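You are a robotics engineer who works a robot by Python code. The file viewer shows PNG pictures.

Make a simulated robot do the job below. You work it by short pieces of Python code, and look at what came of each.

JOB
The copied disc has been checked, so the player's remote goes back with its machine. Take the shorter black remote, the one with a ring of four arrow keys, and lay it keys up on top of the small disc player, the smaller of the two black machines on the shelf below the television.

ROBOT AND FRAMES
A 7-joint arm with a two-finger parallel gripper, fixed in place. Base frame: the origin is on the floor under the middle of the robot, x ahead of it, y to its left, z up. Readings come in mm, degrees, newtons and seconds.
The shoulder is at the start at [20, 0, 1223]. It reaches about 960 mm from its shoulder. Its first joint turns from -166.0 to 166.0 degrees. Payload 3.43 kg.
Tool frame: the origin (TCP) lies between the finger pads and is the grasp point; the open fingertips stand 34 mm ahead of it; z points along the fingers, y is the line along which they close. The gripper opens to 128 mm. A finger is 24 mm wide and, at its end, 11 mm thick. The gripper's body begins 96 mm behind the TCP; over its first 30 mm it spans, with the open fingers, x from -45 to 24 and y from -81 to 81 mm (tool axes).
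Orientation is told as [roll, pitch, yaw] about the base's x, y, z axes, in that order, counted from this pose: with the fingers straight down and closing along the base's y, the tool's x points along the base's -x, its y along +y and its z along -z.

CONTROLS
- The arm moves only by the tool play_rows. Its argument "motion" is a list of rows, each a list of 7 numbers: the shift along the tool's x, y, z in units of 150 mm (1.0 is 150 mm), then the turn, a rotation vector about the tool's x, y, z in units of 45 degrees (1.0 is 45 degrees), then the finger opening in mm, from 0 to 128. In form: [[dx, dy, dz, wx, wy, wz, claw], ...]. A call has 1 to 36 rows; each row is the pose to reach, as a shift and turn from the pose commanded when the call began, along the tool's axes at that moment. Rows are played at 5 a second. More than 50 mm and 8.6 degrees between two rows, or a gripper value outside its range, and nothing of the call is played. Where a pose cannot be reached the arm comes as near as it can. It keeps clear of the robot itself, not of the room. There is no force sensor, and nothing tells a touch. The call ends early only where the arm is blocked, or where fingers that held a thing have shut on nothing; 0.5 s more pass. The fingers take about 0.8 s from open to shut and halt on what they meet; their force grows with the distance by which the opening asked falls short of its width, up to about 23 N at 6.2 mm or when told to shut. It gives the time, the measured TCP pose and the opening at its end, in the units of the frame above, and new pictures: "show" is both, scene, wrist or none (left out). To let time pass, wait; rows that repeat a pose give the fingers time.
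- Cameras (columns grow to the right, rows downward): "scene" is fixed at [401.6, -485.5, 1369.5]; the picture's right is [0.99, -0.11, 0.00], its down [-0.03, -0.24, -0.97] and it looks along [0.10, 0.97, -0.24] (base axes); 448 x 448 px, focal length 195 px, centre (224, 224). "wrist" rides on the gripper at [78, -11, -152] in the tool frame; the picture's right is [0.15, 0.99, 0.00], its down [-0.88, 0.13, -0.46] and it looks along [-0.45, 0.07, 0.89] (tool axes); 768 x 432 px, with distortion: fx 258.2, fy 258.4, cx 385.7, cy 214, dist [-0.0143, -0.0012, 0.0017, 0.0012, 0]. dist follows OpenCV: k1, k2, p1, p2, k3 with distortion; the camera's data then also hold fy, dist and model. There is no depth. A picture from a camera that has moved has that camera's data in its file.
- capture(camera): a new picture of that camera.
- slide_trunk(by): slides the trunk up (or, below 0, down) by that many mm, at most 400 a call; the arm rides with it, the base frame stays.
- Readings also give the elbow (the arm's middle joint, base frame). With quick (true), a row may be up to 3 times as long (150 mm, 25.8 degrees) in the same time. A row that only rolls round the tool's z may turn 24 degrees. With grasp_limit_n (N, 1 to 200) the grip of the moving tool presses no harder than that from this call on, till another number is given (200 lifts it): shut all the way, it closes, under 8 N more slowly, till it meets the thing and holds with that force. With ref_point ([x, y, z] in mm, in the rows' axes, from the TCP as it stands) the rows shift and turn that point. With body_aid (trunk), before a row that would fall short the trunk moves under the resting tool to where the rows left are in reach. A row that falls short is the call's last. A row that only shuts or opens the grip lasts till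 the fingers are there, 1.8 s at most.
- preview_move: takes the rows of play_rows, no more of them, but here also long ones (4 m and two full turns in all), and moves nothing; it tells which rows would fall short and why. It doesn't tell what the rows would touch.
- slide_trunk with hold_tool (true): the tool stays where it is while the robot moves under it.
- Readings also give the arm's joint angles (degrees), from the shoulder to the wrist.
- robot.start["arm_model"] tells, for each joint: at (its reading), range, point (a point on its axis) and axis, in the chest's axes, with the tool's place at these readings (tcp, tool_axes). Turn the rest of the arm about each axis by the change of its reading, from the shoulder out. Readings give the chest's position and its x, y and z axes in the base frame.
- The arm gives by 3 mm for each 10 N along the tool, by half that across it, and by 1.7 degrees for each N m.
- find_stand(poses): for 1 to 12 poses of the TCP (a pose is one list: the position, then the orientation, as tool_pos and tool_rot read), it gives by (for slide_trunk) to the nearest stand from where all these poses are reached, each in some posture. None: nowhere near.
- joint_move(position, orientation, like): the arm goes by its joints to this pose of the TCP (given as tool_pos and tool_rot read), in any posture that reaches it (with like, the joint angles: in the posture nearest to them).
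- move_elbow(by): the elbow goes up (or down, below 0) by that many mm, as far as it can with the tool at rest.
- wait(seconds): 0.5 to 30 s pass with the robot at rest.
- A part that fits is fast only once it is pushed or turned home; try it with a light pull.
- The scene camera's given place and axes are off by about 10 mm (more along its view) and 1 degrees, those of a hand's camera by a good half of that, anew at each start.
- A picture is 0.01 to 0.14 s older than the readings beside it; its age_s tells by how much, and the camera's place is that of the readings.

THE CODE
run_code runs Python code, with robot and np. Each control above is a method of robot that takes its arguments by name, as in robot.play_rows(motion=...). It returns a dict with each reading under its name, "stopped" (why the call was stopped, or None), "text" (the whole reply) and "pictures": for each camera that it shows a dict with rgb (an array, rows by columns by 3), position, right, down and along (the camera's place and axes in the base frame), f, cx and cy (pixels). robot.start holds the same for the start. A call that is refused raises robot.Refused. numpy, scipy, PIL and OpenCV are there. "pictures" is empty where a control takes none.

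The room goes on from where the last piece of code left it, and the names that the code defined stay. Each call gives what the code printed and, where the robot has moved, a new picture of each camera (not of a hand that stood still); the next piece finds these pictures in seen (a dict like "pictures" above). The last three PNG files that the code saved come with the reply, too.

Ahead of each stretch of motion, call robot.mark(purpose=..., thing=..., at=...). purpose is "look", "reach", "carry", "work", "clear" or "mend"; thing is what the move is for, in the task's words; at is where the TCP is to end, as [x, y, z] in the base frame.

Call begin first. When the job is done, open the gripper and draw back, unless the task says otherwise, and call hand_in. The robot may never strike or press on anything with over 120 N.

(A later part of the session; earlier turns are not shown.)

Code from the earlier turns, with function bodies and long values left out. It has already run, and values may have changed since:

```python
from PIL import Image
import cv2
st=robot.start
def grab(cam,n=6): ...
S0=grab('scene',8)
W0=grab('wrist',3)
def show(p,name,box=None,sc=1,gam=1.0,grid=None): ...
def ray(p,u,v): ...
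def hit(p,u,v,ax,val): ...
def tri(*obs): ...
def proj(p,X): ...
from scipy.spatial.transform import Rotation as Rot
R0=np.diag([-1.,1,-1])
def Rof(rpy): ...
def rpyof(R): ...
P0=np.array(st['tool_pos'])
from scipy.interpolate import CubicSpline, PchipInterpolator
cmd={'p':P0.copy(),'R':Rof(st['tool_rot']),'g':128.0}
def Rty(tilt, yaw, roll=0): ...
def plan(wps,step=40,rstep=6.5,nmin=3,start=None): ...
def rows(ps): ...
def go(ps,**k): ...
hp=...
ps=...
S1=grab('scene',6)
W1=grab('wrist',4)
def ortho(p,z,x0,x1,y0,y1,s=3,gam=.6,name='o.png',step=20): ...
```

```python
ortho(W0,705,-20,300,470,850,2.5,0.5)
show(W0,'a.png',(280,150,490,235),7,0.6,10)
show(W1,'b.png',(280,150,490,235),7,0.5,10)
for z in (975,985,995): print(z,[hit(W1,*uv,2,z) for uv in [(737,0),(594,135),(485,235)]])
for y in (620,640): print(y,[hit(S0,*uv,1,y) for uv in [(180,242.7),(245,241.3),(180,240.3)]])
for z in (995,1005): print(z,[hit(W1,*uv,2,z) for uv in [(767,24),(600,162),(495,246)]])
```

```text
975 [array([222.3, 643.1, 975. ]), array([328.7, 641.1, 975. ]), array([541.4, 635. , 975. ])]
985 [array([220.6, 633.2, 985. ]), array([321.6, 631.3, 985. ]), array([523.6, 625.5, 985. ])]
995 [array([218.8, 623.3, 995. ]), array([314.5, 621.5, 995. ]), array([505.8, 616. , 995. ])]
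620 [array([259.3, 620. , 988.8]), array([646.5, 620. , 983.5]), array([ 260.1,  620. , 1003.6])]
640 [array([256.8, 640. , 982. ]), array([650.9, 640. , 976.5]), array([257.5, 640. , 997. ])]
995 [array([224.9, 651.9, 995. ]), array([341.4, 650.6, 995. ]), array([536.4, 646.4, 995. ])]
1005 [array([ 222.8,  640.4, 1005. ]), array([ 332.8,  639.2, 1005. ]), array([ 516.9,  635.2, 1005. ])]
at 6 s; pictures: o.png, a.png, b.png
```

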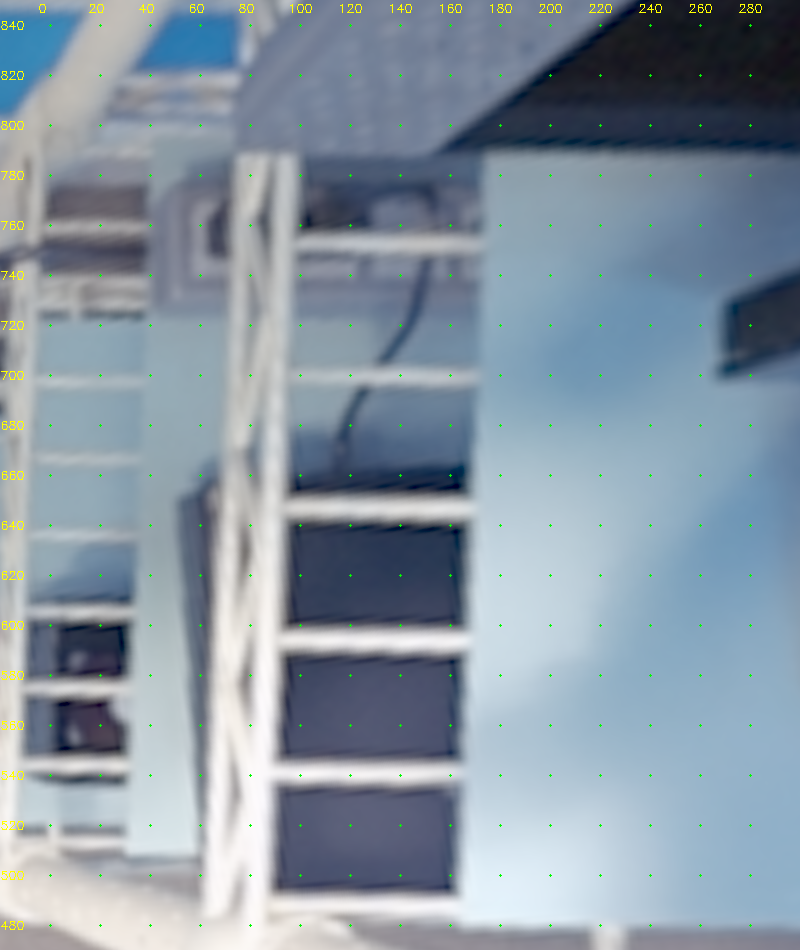

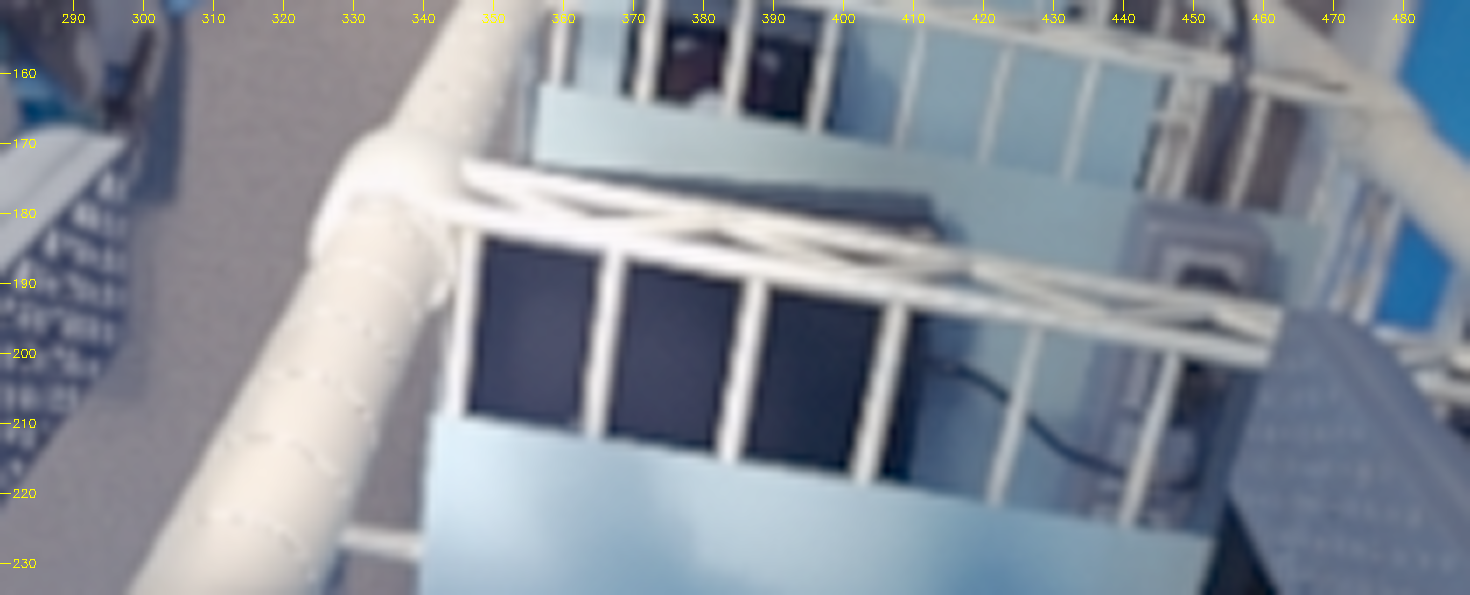

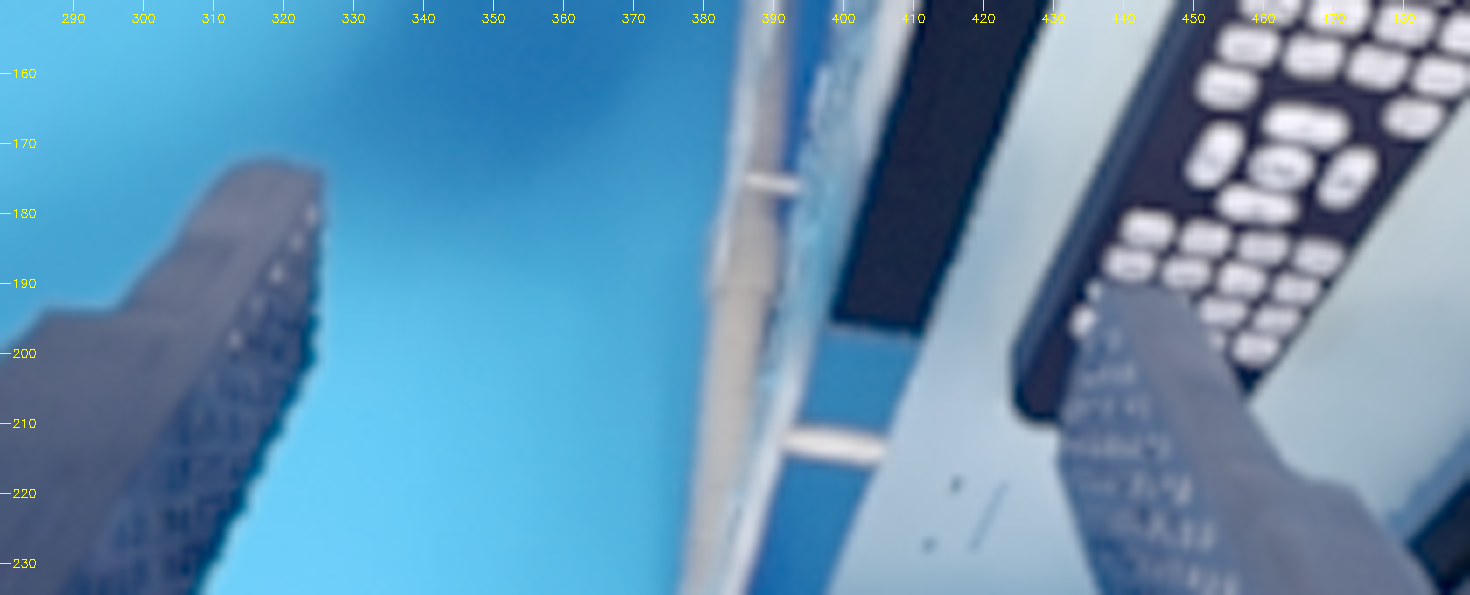

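```python
ps=plan([((358,522,1055),Rty(47,-0.6),80),((380,551,1018),Rty(58,-1),76)],step=35,rstep=6)
print(robot.preview_move(motion=rows(ps))['text'])
robot.mark(purpose="reach",thing="the shorter black remote",at=[380,551,1018])
r=go(ps); r2=r
S2=grab('scene',6);W2=grab('wrist',4)
show(W2,'a.png',(290,110,490,260),6,0.6,10)
show(S2,'b.png',(120,160,250,275),8,0.6,10)
```

```text
every row is in reach
clock: 7.8
tool_pos: [378.7, 549.8, 1018.3]
tool_rot: [0.1, -57.8, -1.1]
opening: 77.9
joint angles: [-54.7, 60.8, 31.7, 83.8, -97.7, 76.0, 132.7]
elbow: [195.3, 276.8, 1370.6]
joints allow a turn about the tool's z of: [40.0, -300.0]
trunk travel left (down, up): [-286.0, 38.0]
chest position: [0.5, -0.8, 1223.0]
chest axes: [[1.0, 0.0, 0.0], [0.0, 1.0, 0.0001], [0.0, -0.0001, 1.0]]
at 8 s; pictures: scene, wrist, a.png, b.png
```

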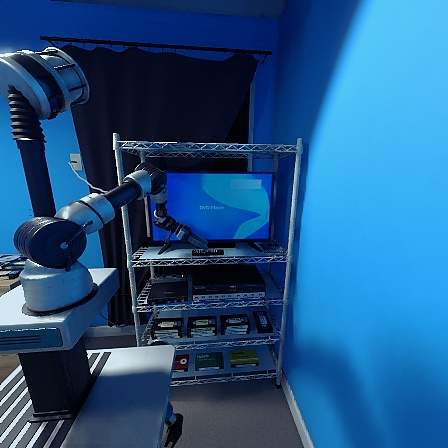

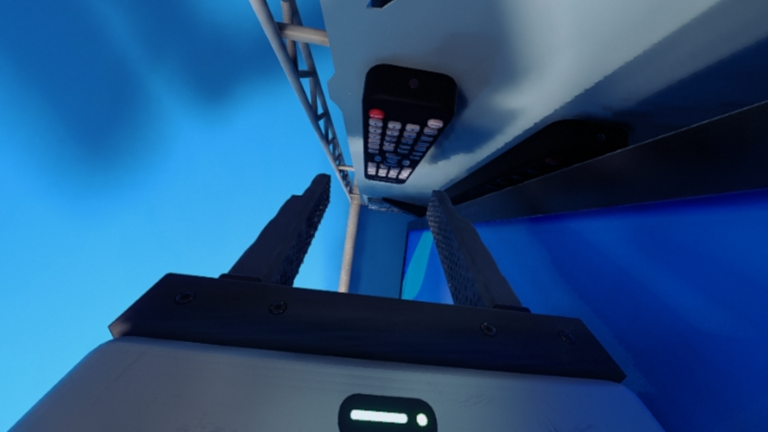

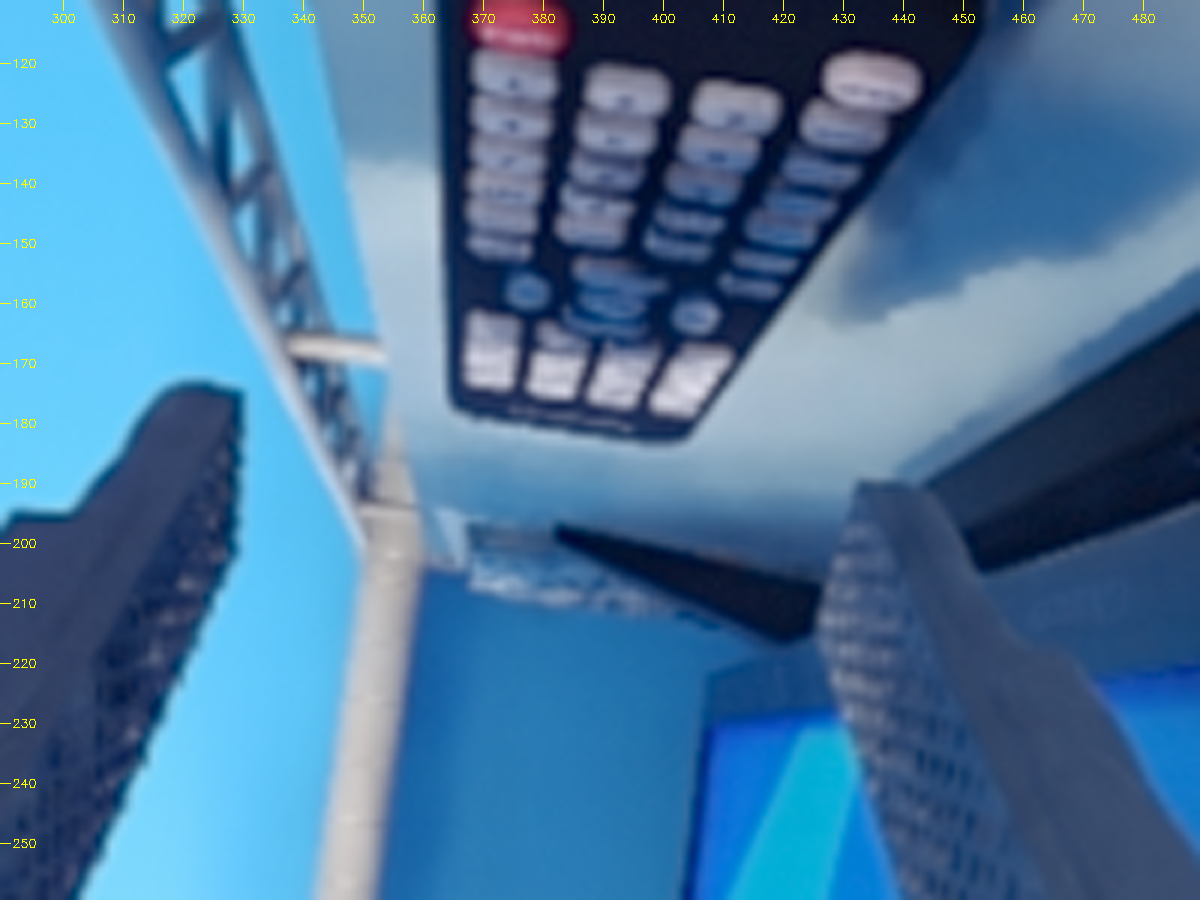

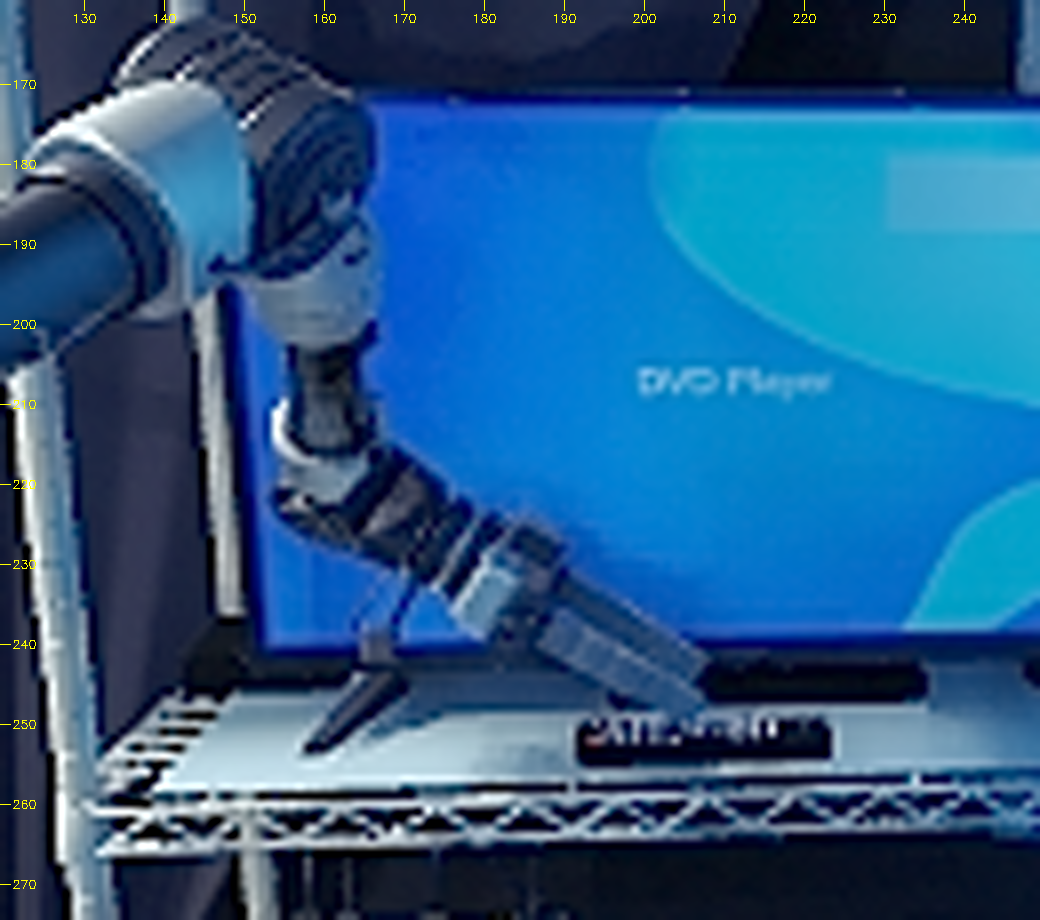

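```python
show(W2,'a.png',(270,0,480,140),7,0.5,10)
show(W1,'b.png',(420,5,540,145),7,0.6,10)
show(W1,'c.png',(360,190,470,310),8,0.6,10)
```

```text
at 8 s; pictures: a.png, b.png, c.png
```

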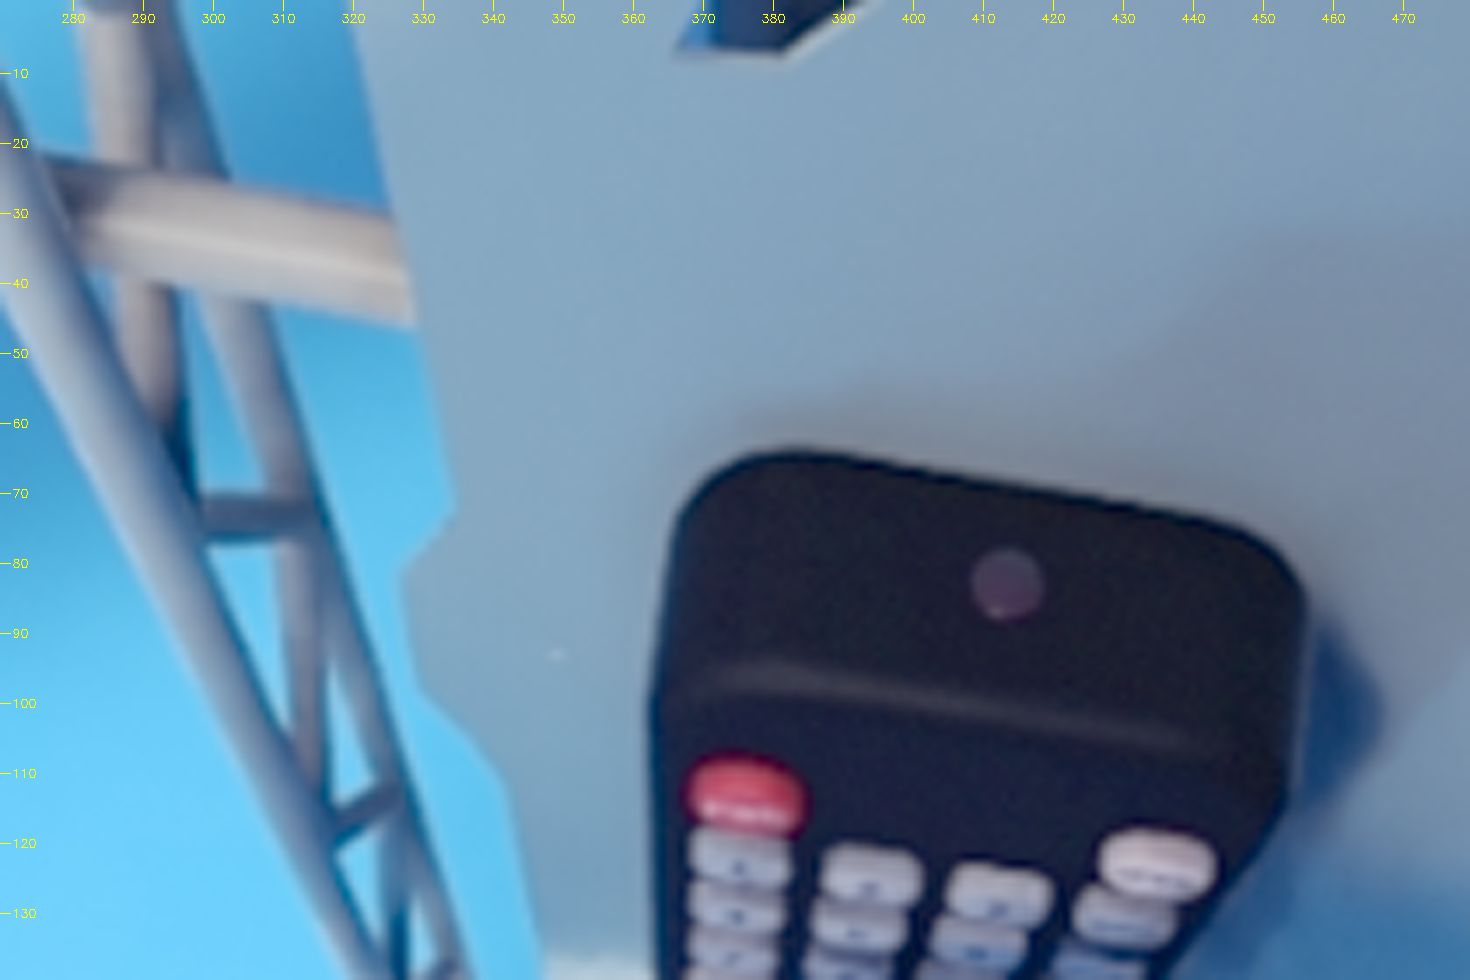

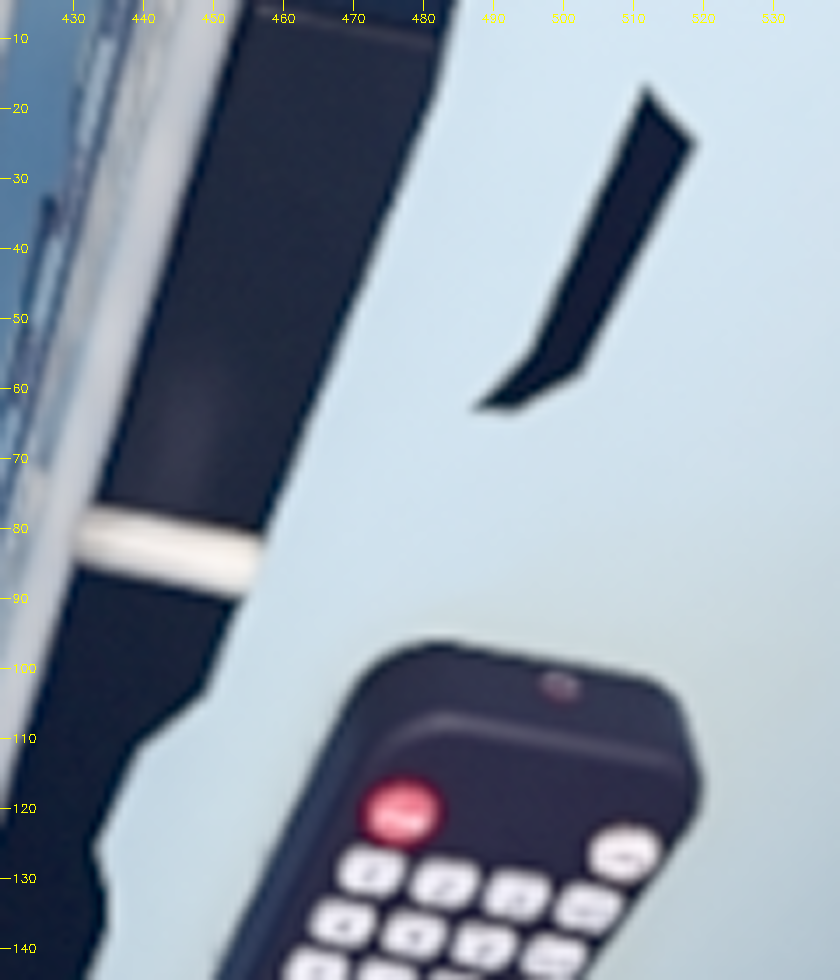

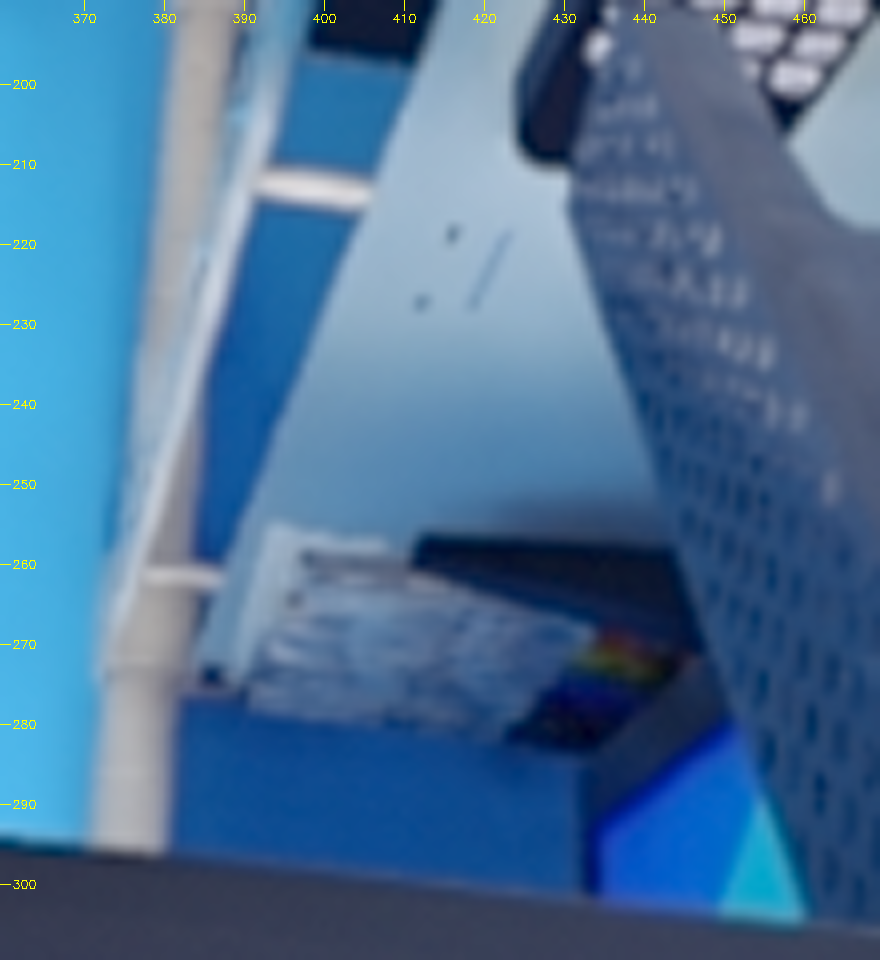

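```python
from scipy.optimize import least_squares
np.set_printoptions(precision=2,suppress=True)
tool={'W0':(P0,Rof([0,0,0])),'W1':(np.array([334.3,458.6,1085.3]),Rof([-0.3,-32,-0.2])),'W2':(np.array(r2['tool_pos']),Rof(r2['tool_rot']))}
pics={'W0':W0,'W1':W1,'W2':W2,'S':S0}
def camR(p): return np.array([p['right'],p['down'],p['along']]).T
Rct=R0.T@camR(W0); tct=R0.T@(W0['position']-P0)
def toolof(p):
    R=camR(p)@np.linalg.inv(Rct); return p['position']-R@tct,R
for k in tool: print(k,toolof(pics[k])[0],rpyof(toolof(pics[k])[1]))
def corr(p,e):
    q=dict(p);R=camR(p);q['position']=p['position']+R@e[:3];R=R@Rot.from_rotvec(e[3:6],degrees=True).as_matrix()
    q['right'],q['down'],q['along']=R.T;return q
obs={
'm_hole':[('W1',486.8,63.2,.6),('W2',365.5,7.5,.8)],
'm_hole2':[('W1',493.5,63.5,.7),('W2',381.5,8,1)],
'm_n1':[('W1',449,103.5,.5),('W2',334.7,72,.6)],
'm_n2':[('W1',439.3,111,.5),('W2',326.7,82,.6)],
'm_n3':[('W1',432.8,125.5,.6),('W2',329.5,99,.6)],
'm_far':[('W1',383.5,275,1),('W2',360,204.3,1)],
'm_left':[('W0',341.5,209,.6),('S',138.5,258.5,1)],
'm_footr':[('W1',412,256.5,.7),('W2',382,196.5,.7),('S',259.5,251.3,1)],
'footl':[('W0',367,262,1.5),('S',158.5,253.3,1)],
'scr':[('W1',434,293,.7),('W2',408,230,.7),('S',268,238.2,.7)],
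'red':[('W1',476.5,121.5,.5),('W2',376,115.7,.5),('S',194.4,251.8,.7)],
'k1':[('W1',472.3,129.3,.4),('W2',375.1,123.4,.4)],
'k2':[('W1',482.8,131,.4),('W2',393.7,126.4,.4)],
'k3':[('W1',493.3,133,.4),('W2',412,129.3,.4)],
'kw':[('W1',508.8,127,.4),('W2',434.8,125.2,.4)],
'klast':[('W1',458.8,199.3,.5),('W2',402.3,177.8,.7)],
'led':[('W1',499.5,102.4,.6),('W2',413.4,82.8,.6)],
'wire1':[('W1',456,85.5,1),('W2',327.5,38.5,1),('S',191,258,1)],
'wire2':[('W1',405.5,213.8,.7),('W2',353.5,168,.7),('S',233.8,256.7,1)],
}
# points fixed to the tool: (picture, tool pose of, x, side, opening, extra y, z, u, v, sigma)
tobs=[('W0','W0',12,-1,128,0,34,297.5,169.5,.8),('W0','W0',12,1,128,0,34,463.5,193.7,.8),
('W1','W1',12,-1,84.8,0,34,325.7,174,.8),('W1','W1',12,1,84.8,0,34,436.5,190,.8),
('W2','W2',12,-1,77.9,0,34,330,174.7,.8),('W2','W2',12,1,77.9,0,34,432.3,189.5,.8),
('W2','W2',-12,-1,77.9,0,34,329,201,1.5),('W2','W2',-12,1,77.9,0,34,426,215,1.5),
('S','W0',0,-1,128,9,34,109,226.7,.8),('S','W1',-12,1,84.8,3,34,198.3,238,.8),('S','W2',-12,1,77.9,5,34,208.2,241.7,.8)]
def solve():
    names=list(obs); X0=np.array([tri(*[(pics[c],u,v) for c,u,v,s in obs[n]])[0] for n in names])
    def res(x):
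        ew,es,zm,zk,gw=x[:6],x[6:12],x[12],x[13],x[14];X=x[15:].reshape(-1,3)
        C={k:corr(p,es if k=='S' else ew) for k,p in pics.items()}
        o=list(ew/[4,4,5,.5,.5,.5])+list(es/[8,8,14,.8,.8,.8])+[gw/1.5]
        for n,Xi in zip(names,X):
            for c,u,v,s in obs[n]: o+=list((proj(C[c],Xi)[0]-[u,v])/s)
            if n.startswith('m_'): o.append((Xi[2]-zm)/.7)
            if n[0]=='k' or n=='red': o.append((Xi[2]-zk)/.5)
        for c,t,xx,sd,g,ey,zz,u,v,s in tobs:
            p,R=toolof(pics[t]); o+=list((proj(C[c],p+R@[xx,sd*(g/2+gw+ey),zz])[0]-[u,v])/s)
        return np.array(o)
    s=least_squares(res,np.r_[np.zeros(12),942,960,0,X0.ravel()],loss='soft_l1')
    sd=np.sqrt(np.diag(np.linalg.inv(s.jac.T@s.jac)))
    print('ew',s.x[:6],sd[:6]);print('es',s.x[6:12],sd[6:12]);print('zm,zk,gw',s.x[12:15],sd[12:15],'rms',np.sqrt(np.mean(s.fun**2)),np.abs(s.fun).max())
    for n,Xi in zip(names,s.x[15:].reshape(-1,3)): print(n,Xi)
    print(s.fun[-2*len(tobs):])
    return s.x[:6],s.x[6:12],s.x[12],s.x[13]
ew,es,zm,zk=solve()
ortho(corr(W1,ew),zk-2,280,560,470,680,4,name='o.png')
ortho(corr(W2,ew),zk-2,280,560,470,680,4,name='o2.png')
```

```text
W0 [ -73.7  563.4 1171.8] [ 0.  0. -0.]
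W1 [ 333.69  456.54 1085.91] [ -0.15 -31.97  -0.26]
W2 [ 377.87  548.36 1019.66] [ -0.08 -57.79  -1.12]
ew [ 1.62 -0.26 -6.2   0.11  0.75 -0.09] [1.03 1.   1.98 0.22 0.26 0.21]
es [ -2.33  -2.6  -13.87   0.49  -0.36  -0.15] [7.49 7.76 8.   0.4  0.39 0.32]
zm,zk,gw [951.14 972.     1.56] [0.87 0.59 0.54] rms 0.5237671871187728 2.257807434232035
m_hole [289.2  530.08 951.48]
m_hole2 [288.58 535.94 951.2 ]
m_n1 [332.27 513.08 950.93]
m_n2 [342.66 507.1  950.92]
m_n3 [361.27 506.06 950.97]
m_far [873.28 514.22 951.27]
m_left [ 37.14 514.96 951.16]
m_footr [717.44 561.34 951.23]
footl [131.78 568.59 958.04]
scr [ 786.4   631.91 1008.54]
red [331.75 538.05 971.89]
k1 [340.99 537.89 971.94]
k2 [340.97 548.46 972.03]
k3 [341.14 559.03 972.05]
kw [331.68 569.69 972.13]
klast [455.56 568.7  971.97]
led [315.92 553.95 960.65]
wire1 [313.2  511.9  947.63]
wire2 [552.27 511.75 944.46]
[-0.13  0.51 -0.78 -0.25  0.07 -0.11  0.34 -0.33  0.31 -0.19  0.3  -0.48
 -0.33  1.06 -0.12  0.42  0.31  0.13  0.48 -0.21  0.11 -0.34]
at 8 s; pictures: o.png, o2.png
```

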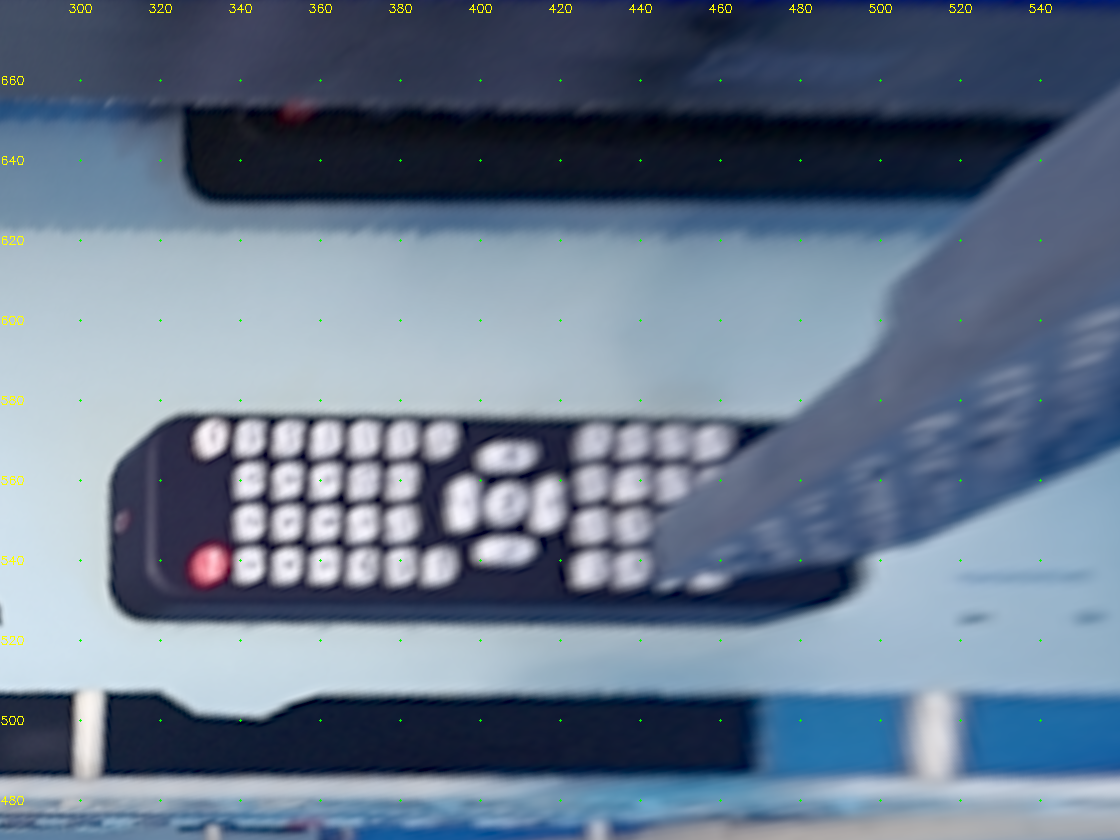

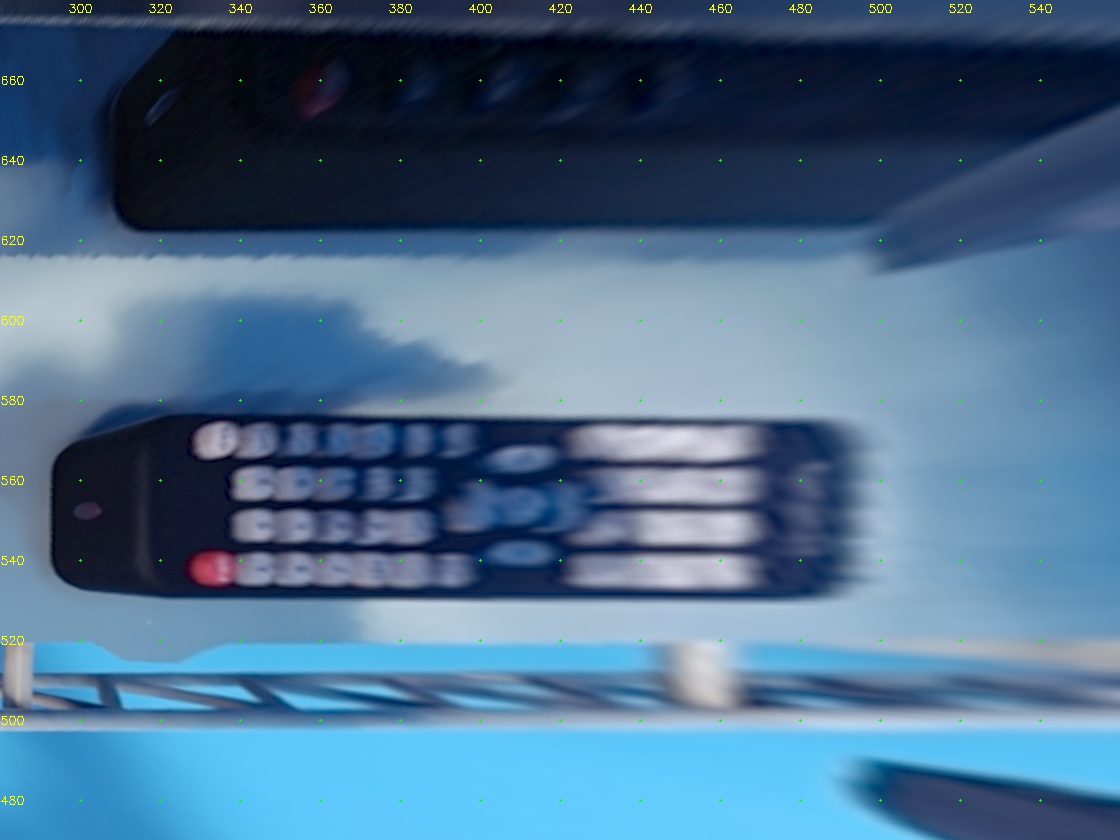

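```python
print(robot.capture(camera='wrist')['text'])
ps=plan([((383,555.2,981.5),Rty(58,-0.4),72)],step=16)
ps.append((ps[-1][0],ps[-1][1],72.0))
ps.append((ps[-1][0],ps[-1][1],0.0))
robot.mark(purpose="reach",thing="the shorter black remote",at=[382,553,982])
r3=go(ps)
S3=grab('scene',6);W3=grab('wrist',4)
print(toolof(W3)[0],rpyof(toolof(W3)[1]))
show(W3,'a.png',(270,90,510,280),5,0.5,10)
show(S3,'b.png',(120,160,250,275),8,0.6,10)
```

```text
taken
clock: 10.4
tool_pos: [383.0, 554.2, 980.3]
tool_rot: [0.3, -57.7, -0.8]
opening: 47.3
joint angles: [-55.3, 65.5, 30.8, 81.3, -100.5, 75.1, 134.7]
elbow: [198.5, 291.9, 1341.1]
joints allow a turn about the tool's z of: [40.0, -300.0]
trunk travel left (down, up): [-286.0, 38.0]
chest position: [0.5, -0.7, 1223.1]
chest axes: [[1.0, 0.0, 0.0], [0.0, 1.0, 0.0], [0.0, 0.0, 1.0]]
[382.67 553.87 980.76] [  0.29 -57.78  -0.85]
at 10 s; pictures: scene, wrist, a.png, b.png
```

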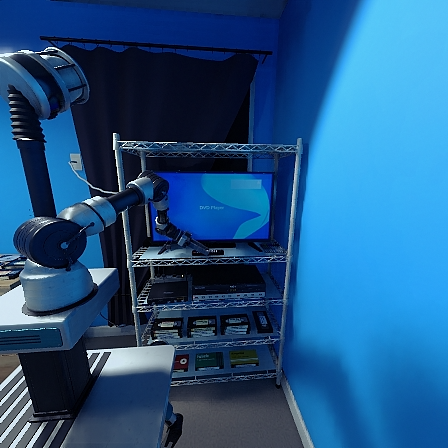

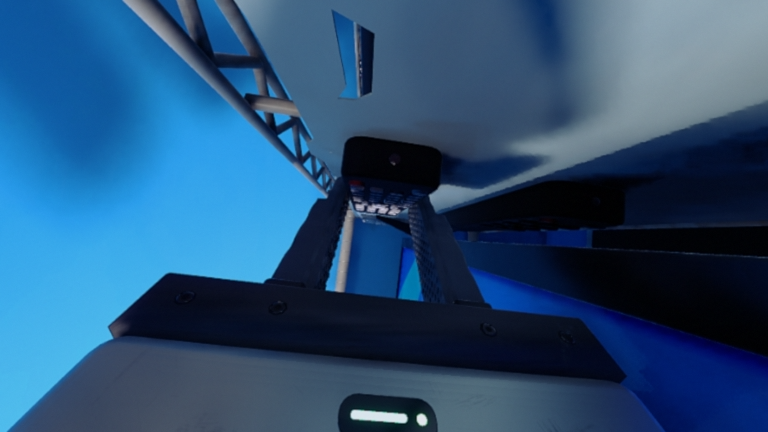

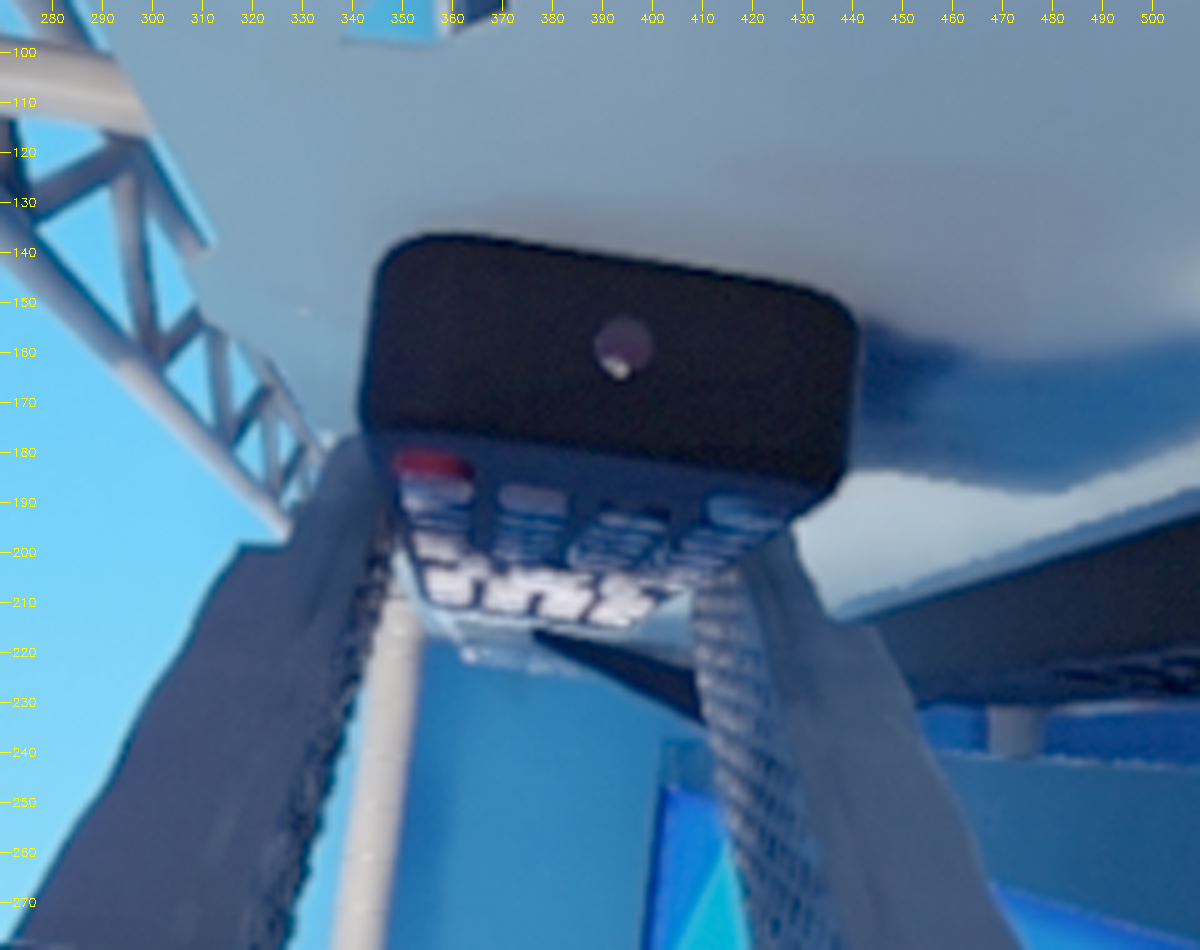

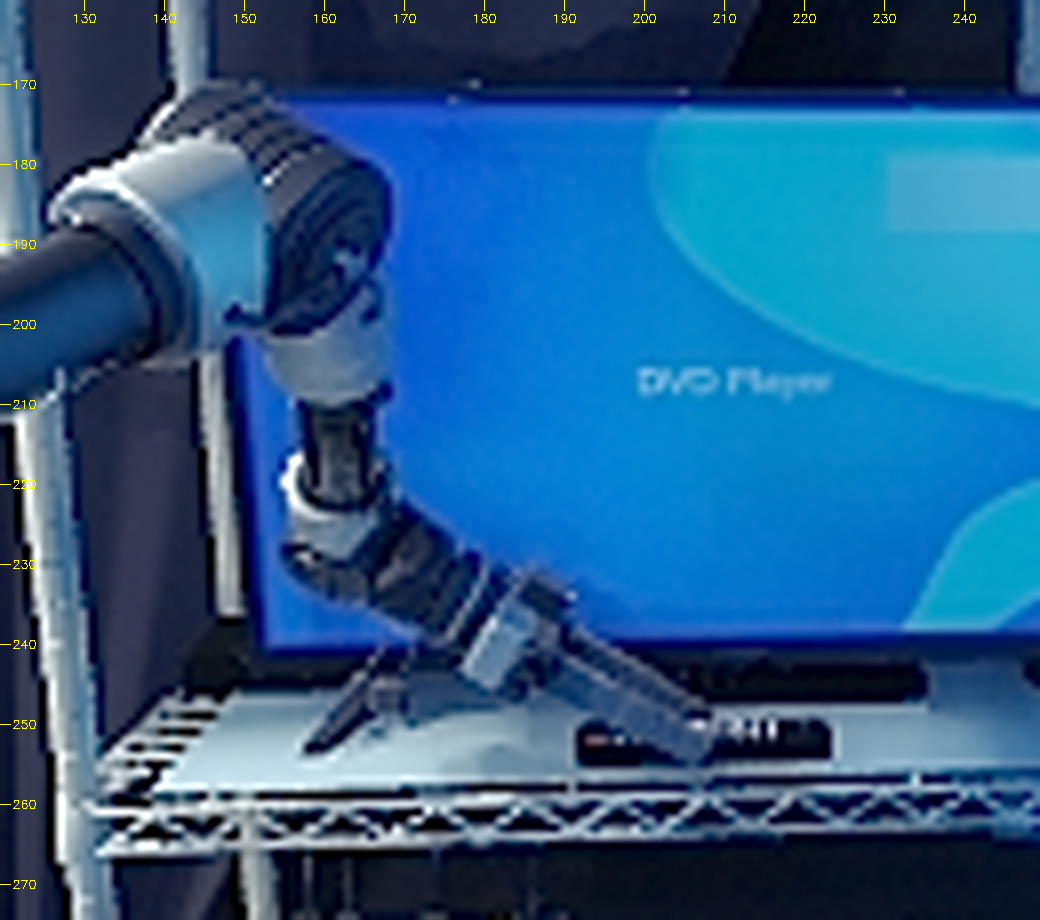

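```python
pics['W3']=W3
obs['m_hole'].append(('W3',336.5,98,1)); obs['m_hole2'].append(('W3',358,98.5,1)); obs['m_n1'].append(('W3',312.5,139,1)); obs['m_footr'].append(('W3',376,215.5,.8)); obs['scr'].append(('W3',403,247,.8))
obs['m_h3']=[('W1',511.8,16.5,.5),('W3',331.5,9.5,1.5)]; obs['m_h4']=[('W1',519.3,25,.5),('W3',375,33,1.5)]
ew,es,zm,zk=solve()
Sc=corr(S0,es);W0c=corr(W0,ew)
print('posts',tri((Sc,129.5,263),(W0c,335,179)),tri((Sc,134.7,309),(W0c,353,143)))
print('mat2',tri((Sc,144,304.5),(W0c,356.5,161.5)),hit(W0c,356.5,161.5,0,37))
print('pl bl',tri((Sc,152.5,283),(W0c,413,183)))
for z in (705,715,725): print(z,[hit(Sc,*uv,2,z)[:2] for uv in [(146.5,299),(186.5,296),(186.8,280.5),(152.5,283)]],hit(W0c,411,200,2,z)[:2],hit(W0c,409.5,217,2,z)[:2])
for nm,uv in dict(tvtop=(170,260),tvbot=(170,265.3),pltop=(170,305),vcr_tl=(192,285),vcr_bl=(192.5,300.5)).items(): print(nm,hit(Sc,*uv,1,493))
print('plate',[hit(Sc,*uv,2,1073) for uv in [(63,322),(117,268.5),(92,268.5)]],hit(Sc,119,288,1,190),hit(W0c,104,218,2,1000),hit(W0c,50,246,2,1073))
print('base',tri((Sc,175,346),(W0c,223,212)))
```

```text
ew [ 1.03 -1.1  -4.09 -0.06  0.87  0.14] [0.73 0.72 1.38 0.16 0.19 0.19]
es [ -2.3   -2.64 -15.08   0.51  -0.33  -0.21] [7.42 7.8  7.85 0.41 0.39 0.32]
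zm,zk,gw [951.37 971.87   1.05] [0.7  0.54 0.42] rms 0.6037173084763456 2.4299899955314004
m_hole [290.53 530.21 951.67]
m_hole2 [290.19 536.48 951.06]
m_n1 [333.38 513.52 951.12]
m_n2 [343.66 507.49 951.02]
m_n3 [362.13 506.5  951.09]
m_far [875.86 515.13 951.5 ]
m_left [ 37.17 515.72 951.38]
m_footr [719.99 562.58 951.58]
footl [132.1  568.83 957.82]
scr [ 787.89  633.06 1009.52]
red [333.04 538.07 971.74]
k1 [342.28 537.93 971.78]
k2 [342.27 548.44 971.89]
k3 [342.47 558.95 971.93]
kw [333.04 569.53 972.03]
klast [457.04 568.91 971.86]
led [317.25 553.87 960.64]
wire1 [314.53 512.2  947.62]
wire2 [553.36 512.37 944.57]
m_h3 [256.06 532.88 951.82]
m_h4 [260.47 541.55 951.5 ]
[-0.53  0.8  -0.46 -0.69  0.13  0.1   0.34 -0.69  0.43  0.    0.25 -0.81
 -0.22  1.34 -0.15  0.41  0.35  0.07  0.35 -0.11 -0.04 -0.22]
posts (array([ -4.8, 500.6, 935.4]), [1.7, 1.7]) (array([ -4.9, 501.7, 657.2]), [0.2, 0.2])
mat2 (array([ 40. , 517.2, 670.4]), [2.4, 2.4]) [ 37.   516.25 673.08]
pl bl (array([ 56.9, 663.5, 721.6]), [0.3, 0.3])
705 [array([ 58.74, 518.75]), array([281.82, 526.31]), array([268.51, 704.32]), array([ 48.46, 693.32])] [109.82 670.64] [160.23 676.49]
715 [array([ 63.8 , 503.57]), array([283.55, 511.02]), array([270.44, 686.38]), array([ 53.67, 675.54])] [105.58 668.74] [155.18 674.49]
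725 [array([ 68.85, 488.39]), array([285.28, 495.73]), array([272.37, 668.43]), array([ 58.88, 657.76])] [101.34 666.84] [150.12 672.5 ]
tvtop [208.06 493.   947.79]
tvbot [206.21 493.   917.31]
pltop [191.61 493.   675.55]
vcr_tl [318.58 493.   793.65]
vcr_bl [317.93 493.   695.94]
plate [array([  89.73, -107.02, 1073.  ]), array([  95.68,  147.49, 1073.  ]), array([  11.01,  155.52, 1073.  ])] [ 73.56 190.   974.19] [  74.77  182.66 1000.  ] [  72.89  186.23 1073.  ]
base (array([245.3, 175.9, 693.8]), [21.7, 21.7])
at 10 s; pictures: none, as the robot has not moved
```

```python
pg,Rg=toolof(W3); 
def boxpts(a,b,n=5):
    return np.array(np.meshgrid(*[np.linspace(a[i],b[i],n) for i in range(3)])).reshape(3,-1).T
rem_t=(boxpts((317,530.5,951.3),(492,576.5,972))-pg)@Rg
def hand(g):
    g=max(g,47)
    return np.vstack([boxpts((-12,g/2,-96),(12,g/2+17,34)),boxpts((-12,-g/2-17,-96),(12,-g/2,34)),boxpts((-45,-62,-126),(24,62,-96)),boxpts((62,-30,-180),(100,10,-140))])
sph=[((0,0,z),45) for z in(-150,-180,-210,-251)]
boxes=dict(tvshelf=((-5,486,912),(880,830,951)),tv=((75,628,990),(800,680,1400)),post=((-20,485,0),(11,516,1550)),vcr=((314,495,670),(760,800,795)),player=((56,497,670),(284,679,719)),plate=((-300,-186,970),(95,190,1073)),base=((-400,-300,0),(300,300,700)))
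def bd(X,b): return np.linalg.norm(np.maximum(0,np.maximum(np.array(b[0])-X,X-np.array(b[1]))),axis=-1)
def check(ps,held=True):
    print(list(boxes))
    for p,R,g in ps:
        X=p+(np.vstack([hand(g),rem_t]) if held else hand(g))@R.T
        c=[round(min(bd(X,b).min(),min(bd(p+R@np.array(s),b)-r for s,r in sph))) for b in boxes.values()]
        print(p.round(),rpyof(R).round(),'wrist',(p+R@[0,0,-251]).round(),c)
ps=plan([((381,551,1012),Rty(58,-0.4),0),((352,480,1035),Rty(58,3),0),((305,408,1000),Rty(58,12),0),((255,390,915),Rty(58,26),0),((215,410,835),Rty(58,39),0),((195,450,795),Rty(58,46),0)],step=38)
check(ps)
print(robot.preview_move(motion=rows(ps))['text'])
ps2=plan([((178,530,768),Rty(58,50),0),((174,568,758),Rty(58,50),0),((174,571,748),Rty(58,50),0)],step=25,start=dict(p=ps[-1][0],R=ps[-1][1],g=0))
check(ps2)
print(robot.preview_move(motion=rows(ps+ps2))['text'])
```

```text
['tvshelf', 'tv', 'post', 'vcr', 'player', 'plate', 'base']
[383. 555. 994.] [  0. -58.  -0.] wrist [ 170.  556. 1127.] [14, 10, 119, 170, 248, 333, 352]
[ 379.  546. 1020.] [  0. -58.  -0.] wrist [ 166.  547. 1153.] [39, 20, 113, 195, 273, 328, 366]
[ 366.  513. 1034.] [  0. -58.   1.] wrist [ 153.  509. 1167.] [54, 54, 97, 210, 286, 293, 358]
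[ 349.  473. 1034.] [  0. -58.   3.] wrist [ 136.  460. 1167.] [53, 97, 83, 210, 285, 244, 337]
[ 329.  438. 1024.] [  0. -58.   7.] wrist [ 118.  413. 1157.] [45, 135, 84, 201, 279, 195, 313]
[ 310.  413. 1006.] [  0. -58.  11.] wrist [ 101.  372. 1139.] [39, 165, 99, 186, 265, 149, 287]
[290. 397. 979.] [  0. -58.  16.] wrist [  85.  340. 1112.] [36, 179, 118, 161, 239, 110, 256]
[271. 391. 946.] [ -0. -58.  21.] wrist [  73.  314. 1079.] [34, 183, 137, 129, 208, 79, 221]
[253. 390. 910.] [  0. -58.  27.] wrist [  62.  295. 1043.] [28, 189, 142, 93, 173, 60, 185]
[235. 394. 875.] [  0. -58.  32.] wrist [  55.  280. 1008.] [47, 199, 136, 56, 133, 45, 151]
[219. 405. 843.] [  0. -58.  38.] wrist [ 50. 275. 976.] [67, 207, 128, 28, 95, 40, 122]
[205. 427. 816.] [ -0. -58.  42.] wrist [ 48. 283. 949.] [53, 212, 112, 17, 67, 51, 105]
[198. 443. 801.] [  0. -58.  45.] wrist [ 47. 293. 934.] [45, 207, 100, 23, 52, 64, 90]
[195. 450. 795.] [  0. -58.  46.] wrist [ 47. 297. 928.] [44, 206, 95, 27, 47, 70, 85]
every row is in reach
['tvshelf', 'tv', 'post', 'vcr', 'player', 'plate', 'base']
[193. 456. 792.] [  0. -58.  47.] wrist [ 47. 301. 925.] [43, 203, 90, 29, 44, 75, 82]
[190. 471. 784.] [ -0. -58.  48.] wrist [ 47. 313. 917.] [40, 197, 80, 34, 36, 89, 77]
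[185. 491. 776.] [ -0. -58.  49.] wrist [ 45. 330. 909.] [36, 188, 66, 40, 27, 108, 77]
[181. 513. 770.] [  0. -58.  50.] wrist [ 43. 351. 903.] [37, 177, 51, 46, 21, 129, 86]
[177. 539. 768.] [  0. -58.  50.] wrist [ 40. 376. 901.] [34, 162, 42, 50, 19, 153, 100]
[174. 562. 763.] [  0. -58.  50.] wrist [ 38. 399. 896.] [22, 151, 31, 52, 15, 177, 113]
[174. 570. 753.] [  0. -58.  50.] wrist [ 37. 407. 886.] [26, 155, 26, 52, 5, 187, 113]
[174. 571. 748.] [  0. -58.  50.] wrist [ 37. 408. 881.] [29, 159, 25, 52, 0, 190, 111]
every row is in reach
at 10 s; pictures: scene, wrist
```

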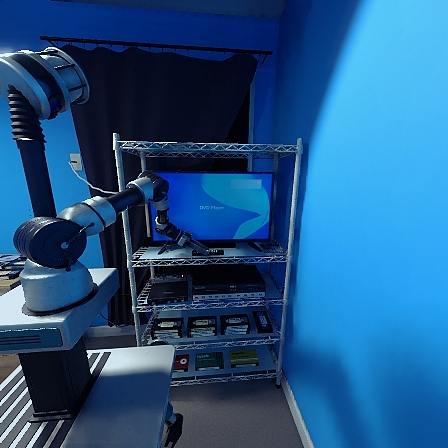

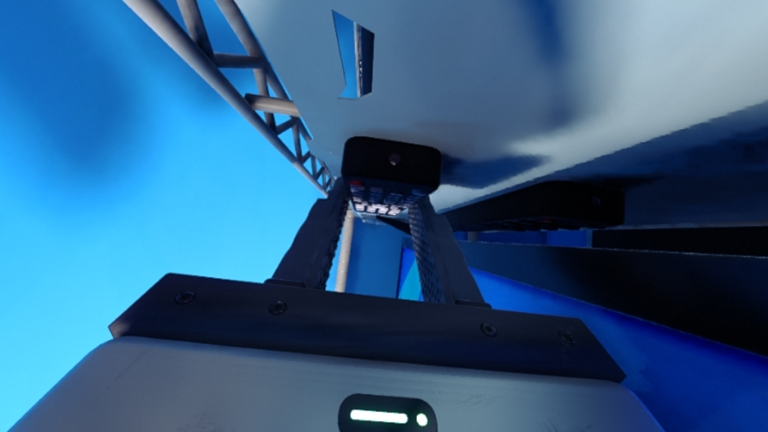

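```python
robot.mark(purpose="carry",thing="the shorter black remote",at=[174,571,748])
ps=plan([((382,553,1003),Rty(58,-0.4),0),((375,535,1024),Rty(58,0),0)],step=30)
r4=go(ps)
W4=grab('wrist',3)
show(W4,'a.png',(270,90,510,280),5,0.5,10)
```

```text
clock: 11.8
tool_pos: [374.2, 534.4, 1022.2]
tool_rot: [-0.3, -58.0, 0.4]
opening: 47.3
joint angles: [-53.6, 58.3, 31.8, 89.1, -98.8, 75.6, 135.0]
elbow: [196.4, 271.1, 1386.8]
joints allow a turn about the tool's z of: [40.0, -300.0]
trunk travel left (down, up): [-286.0, 38.0]
chest position: [0.5, -0.6, 1223.1]
chest axes: [[1.0, 0.0, 0.0], [0.0, 1.0, -0.0001], [0.0, 0.0001, 1.0]]
at 12 s; pictures: scene, wrist, a.png
```

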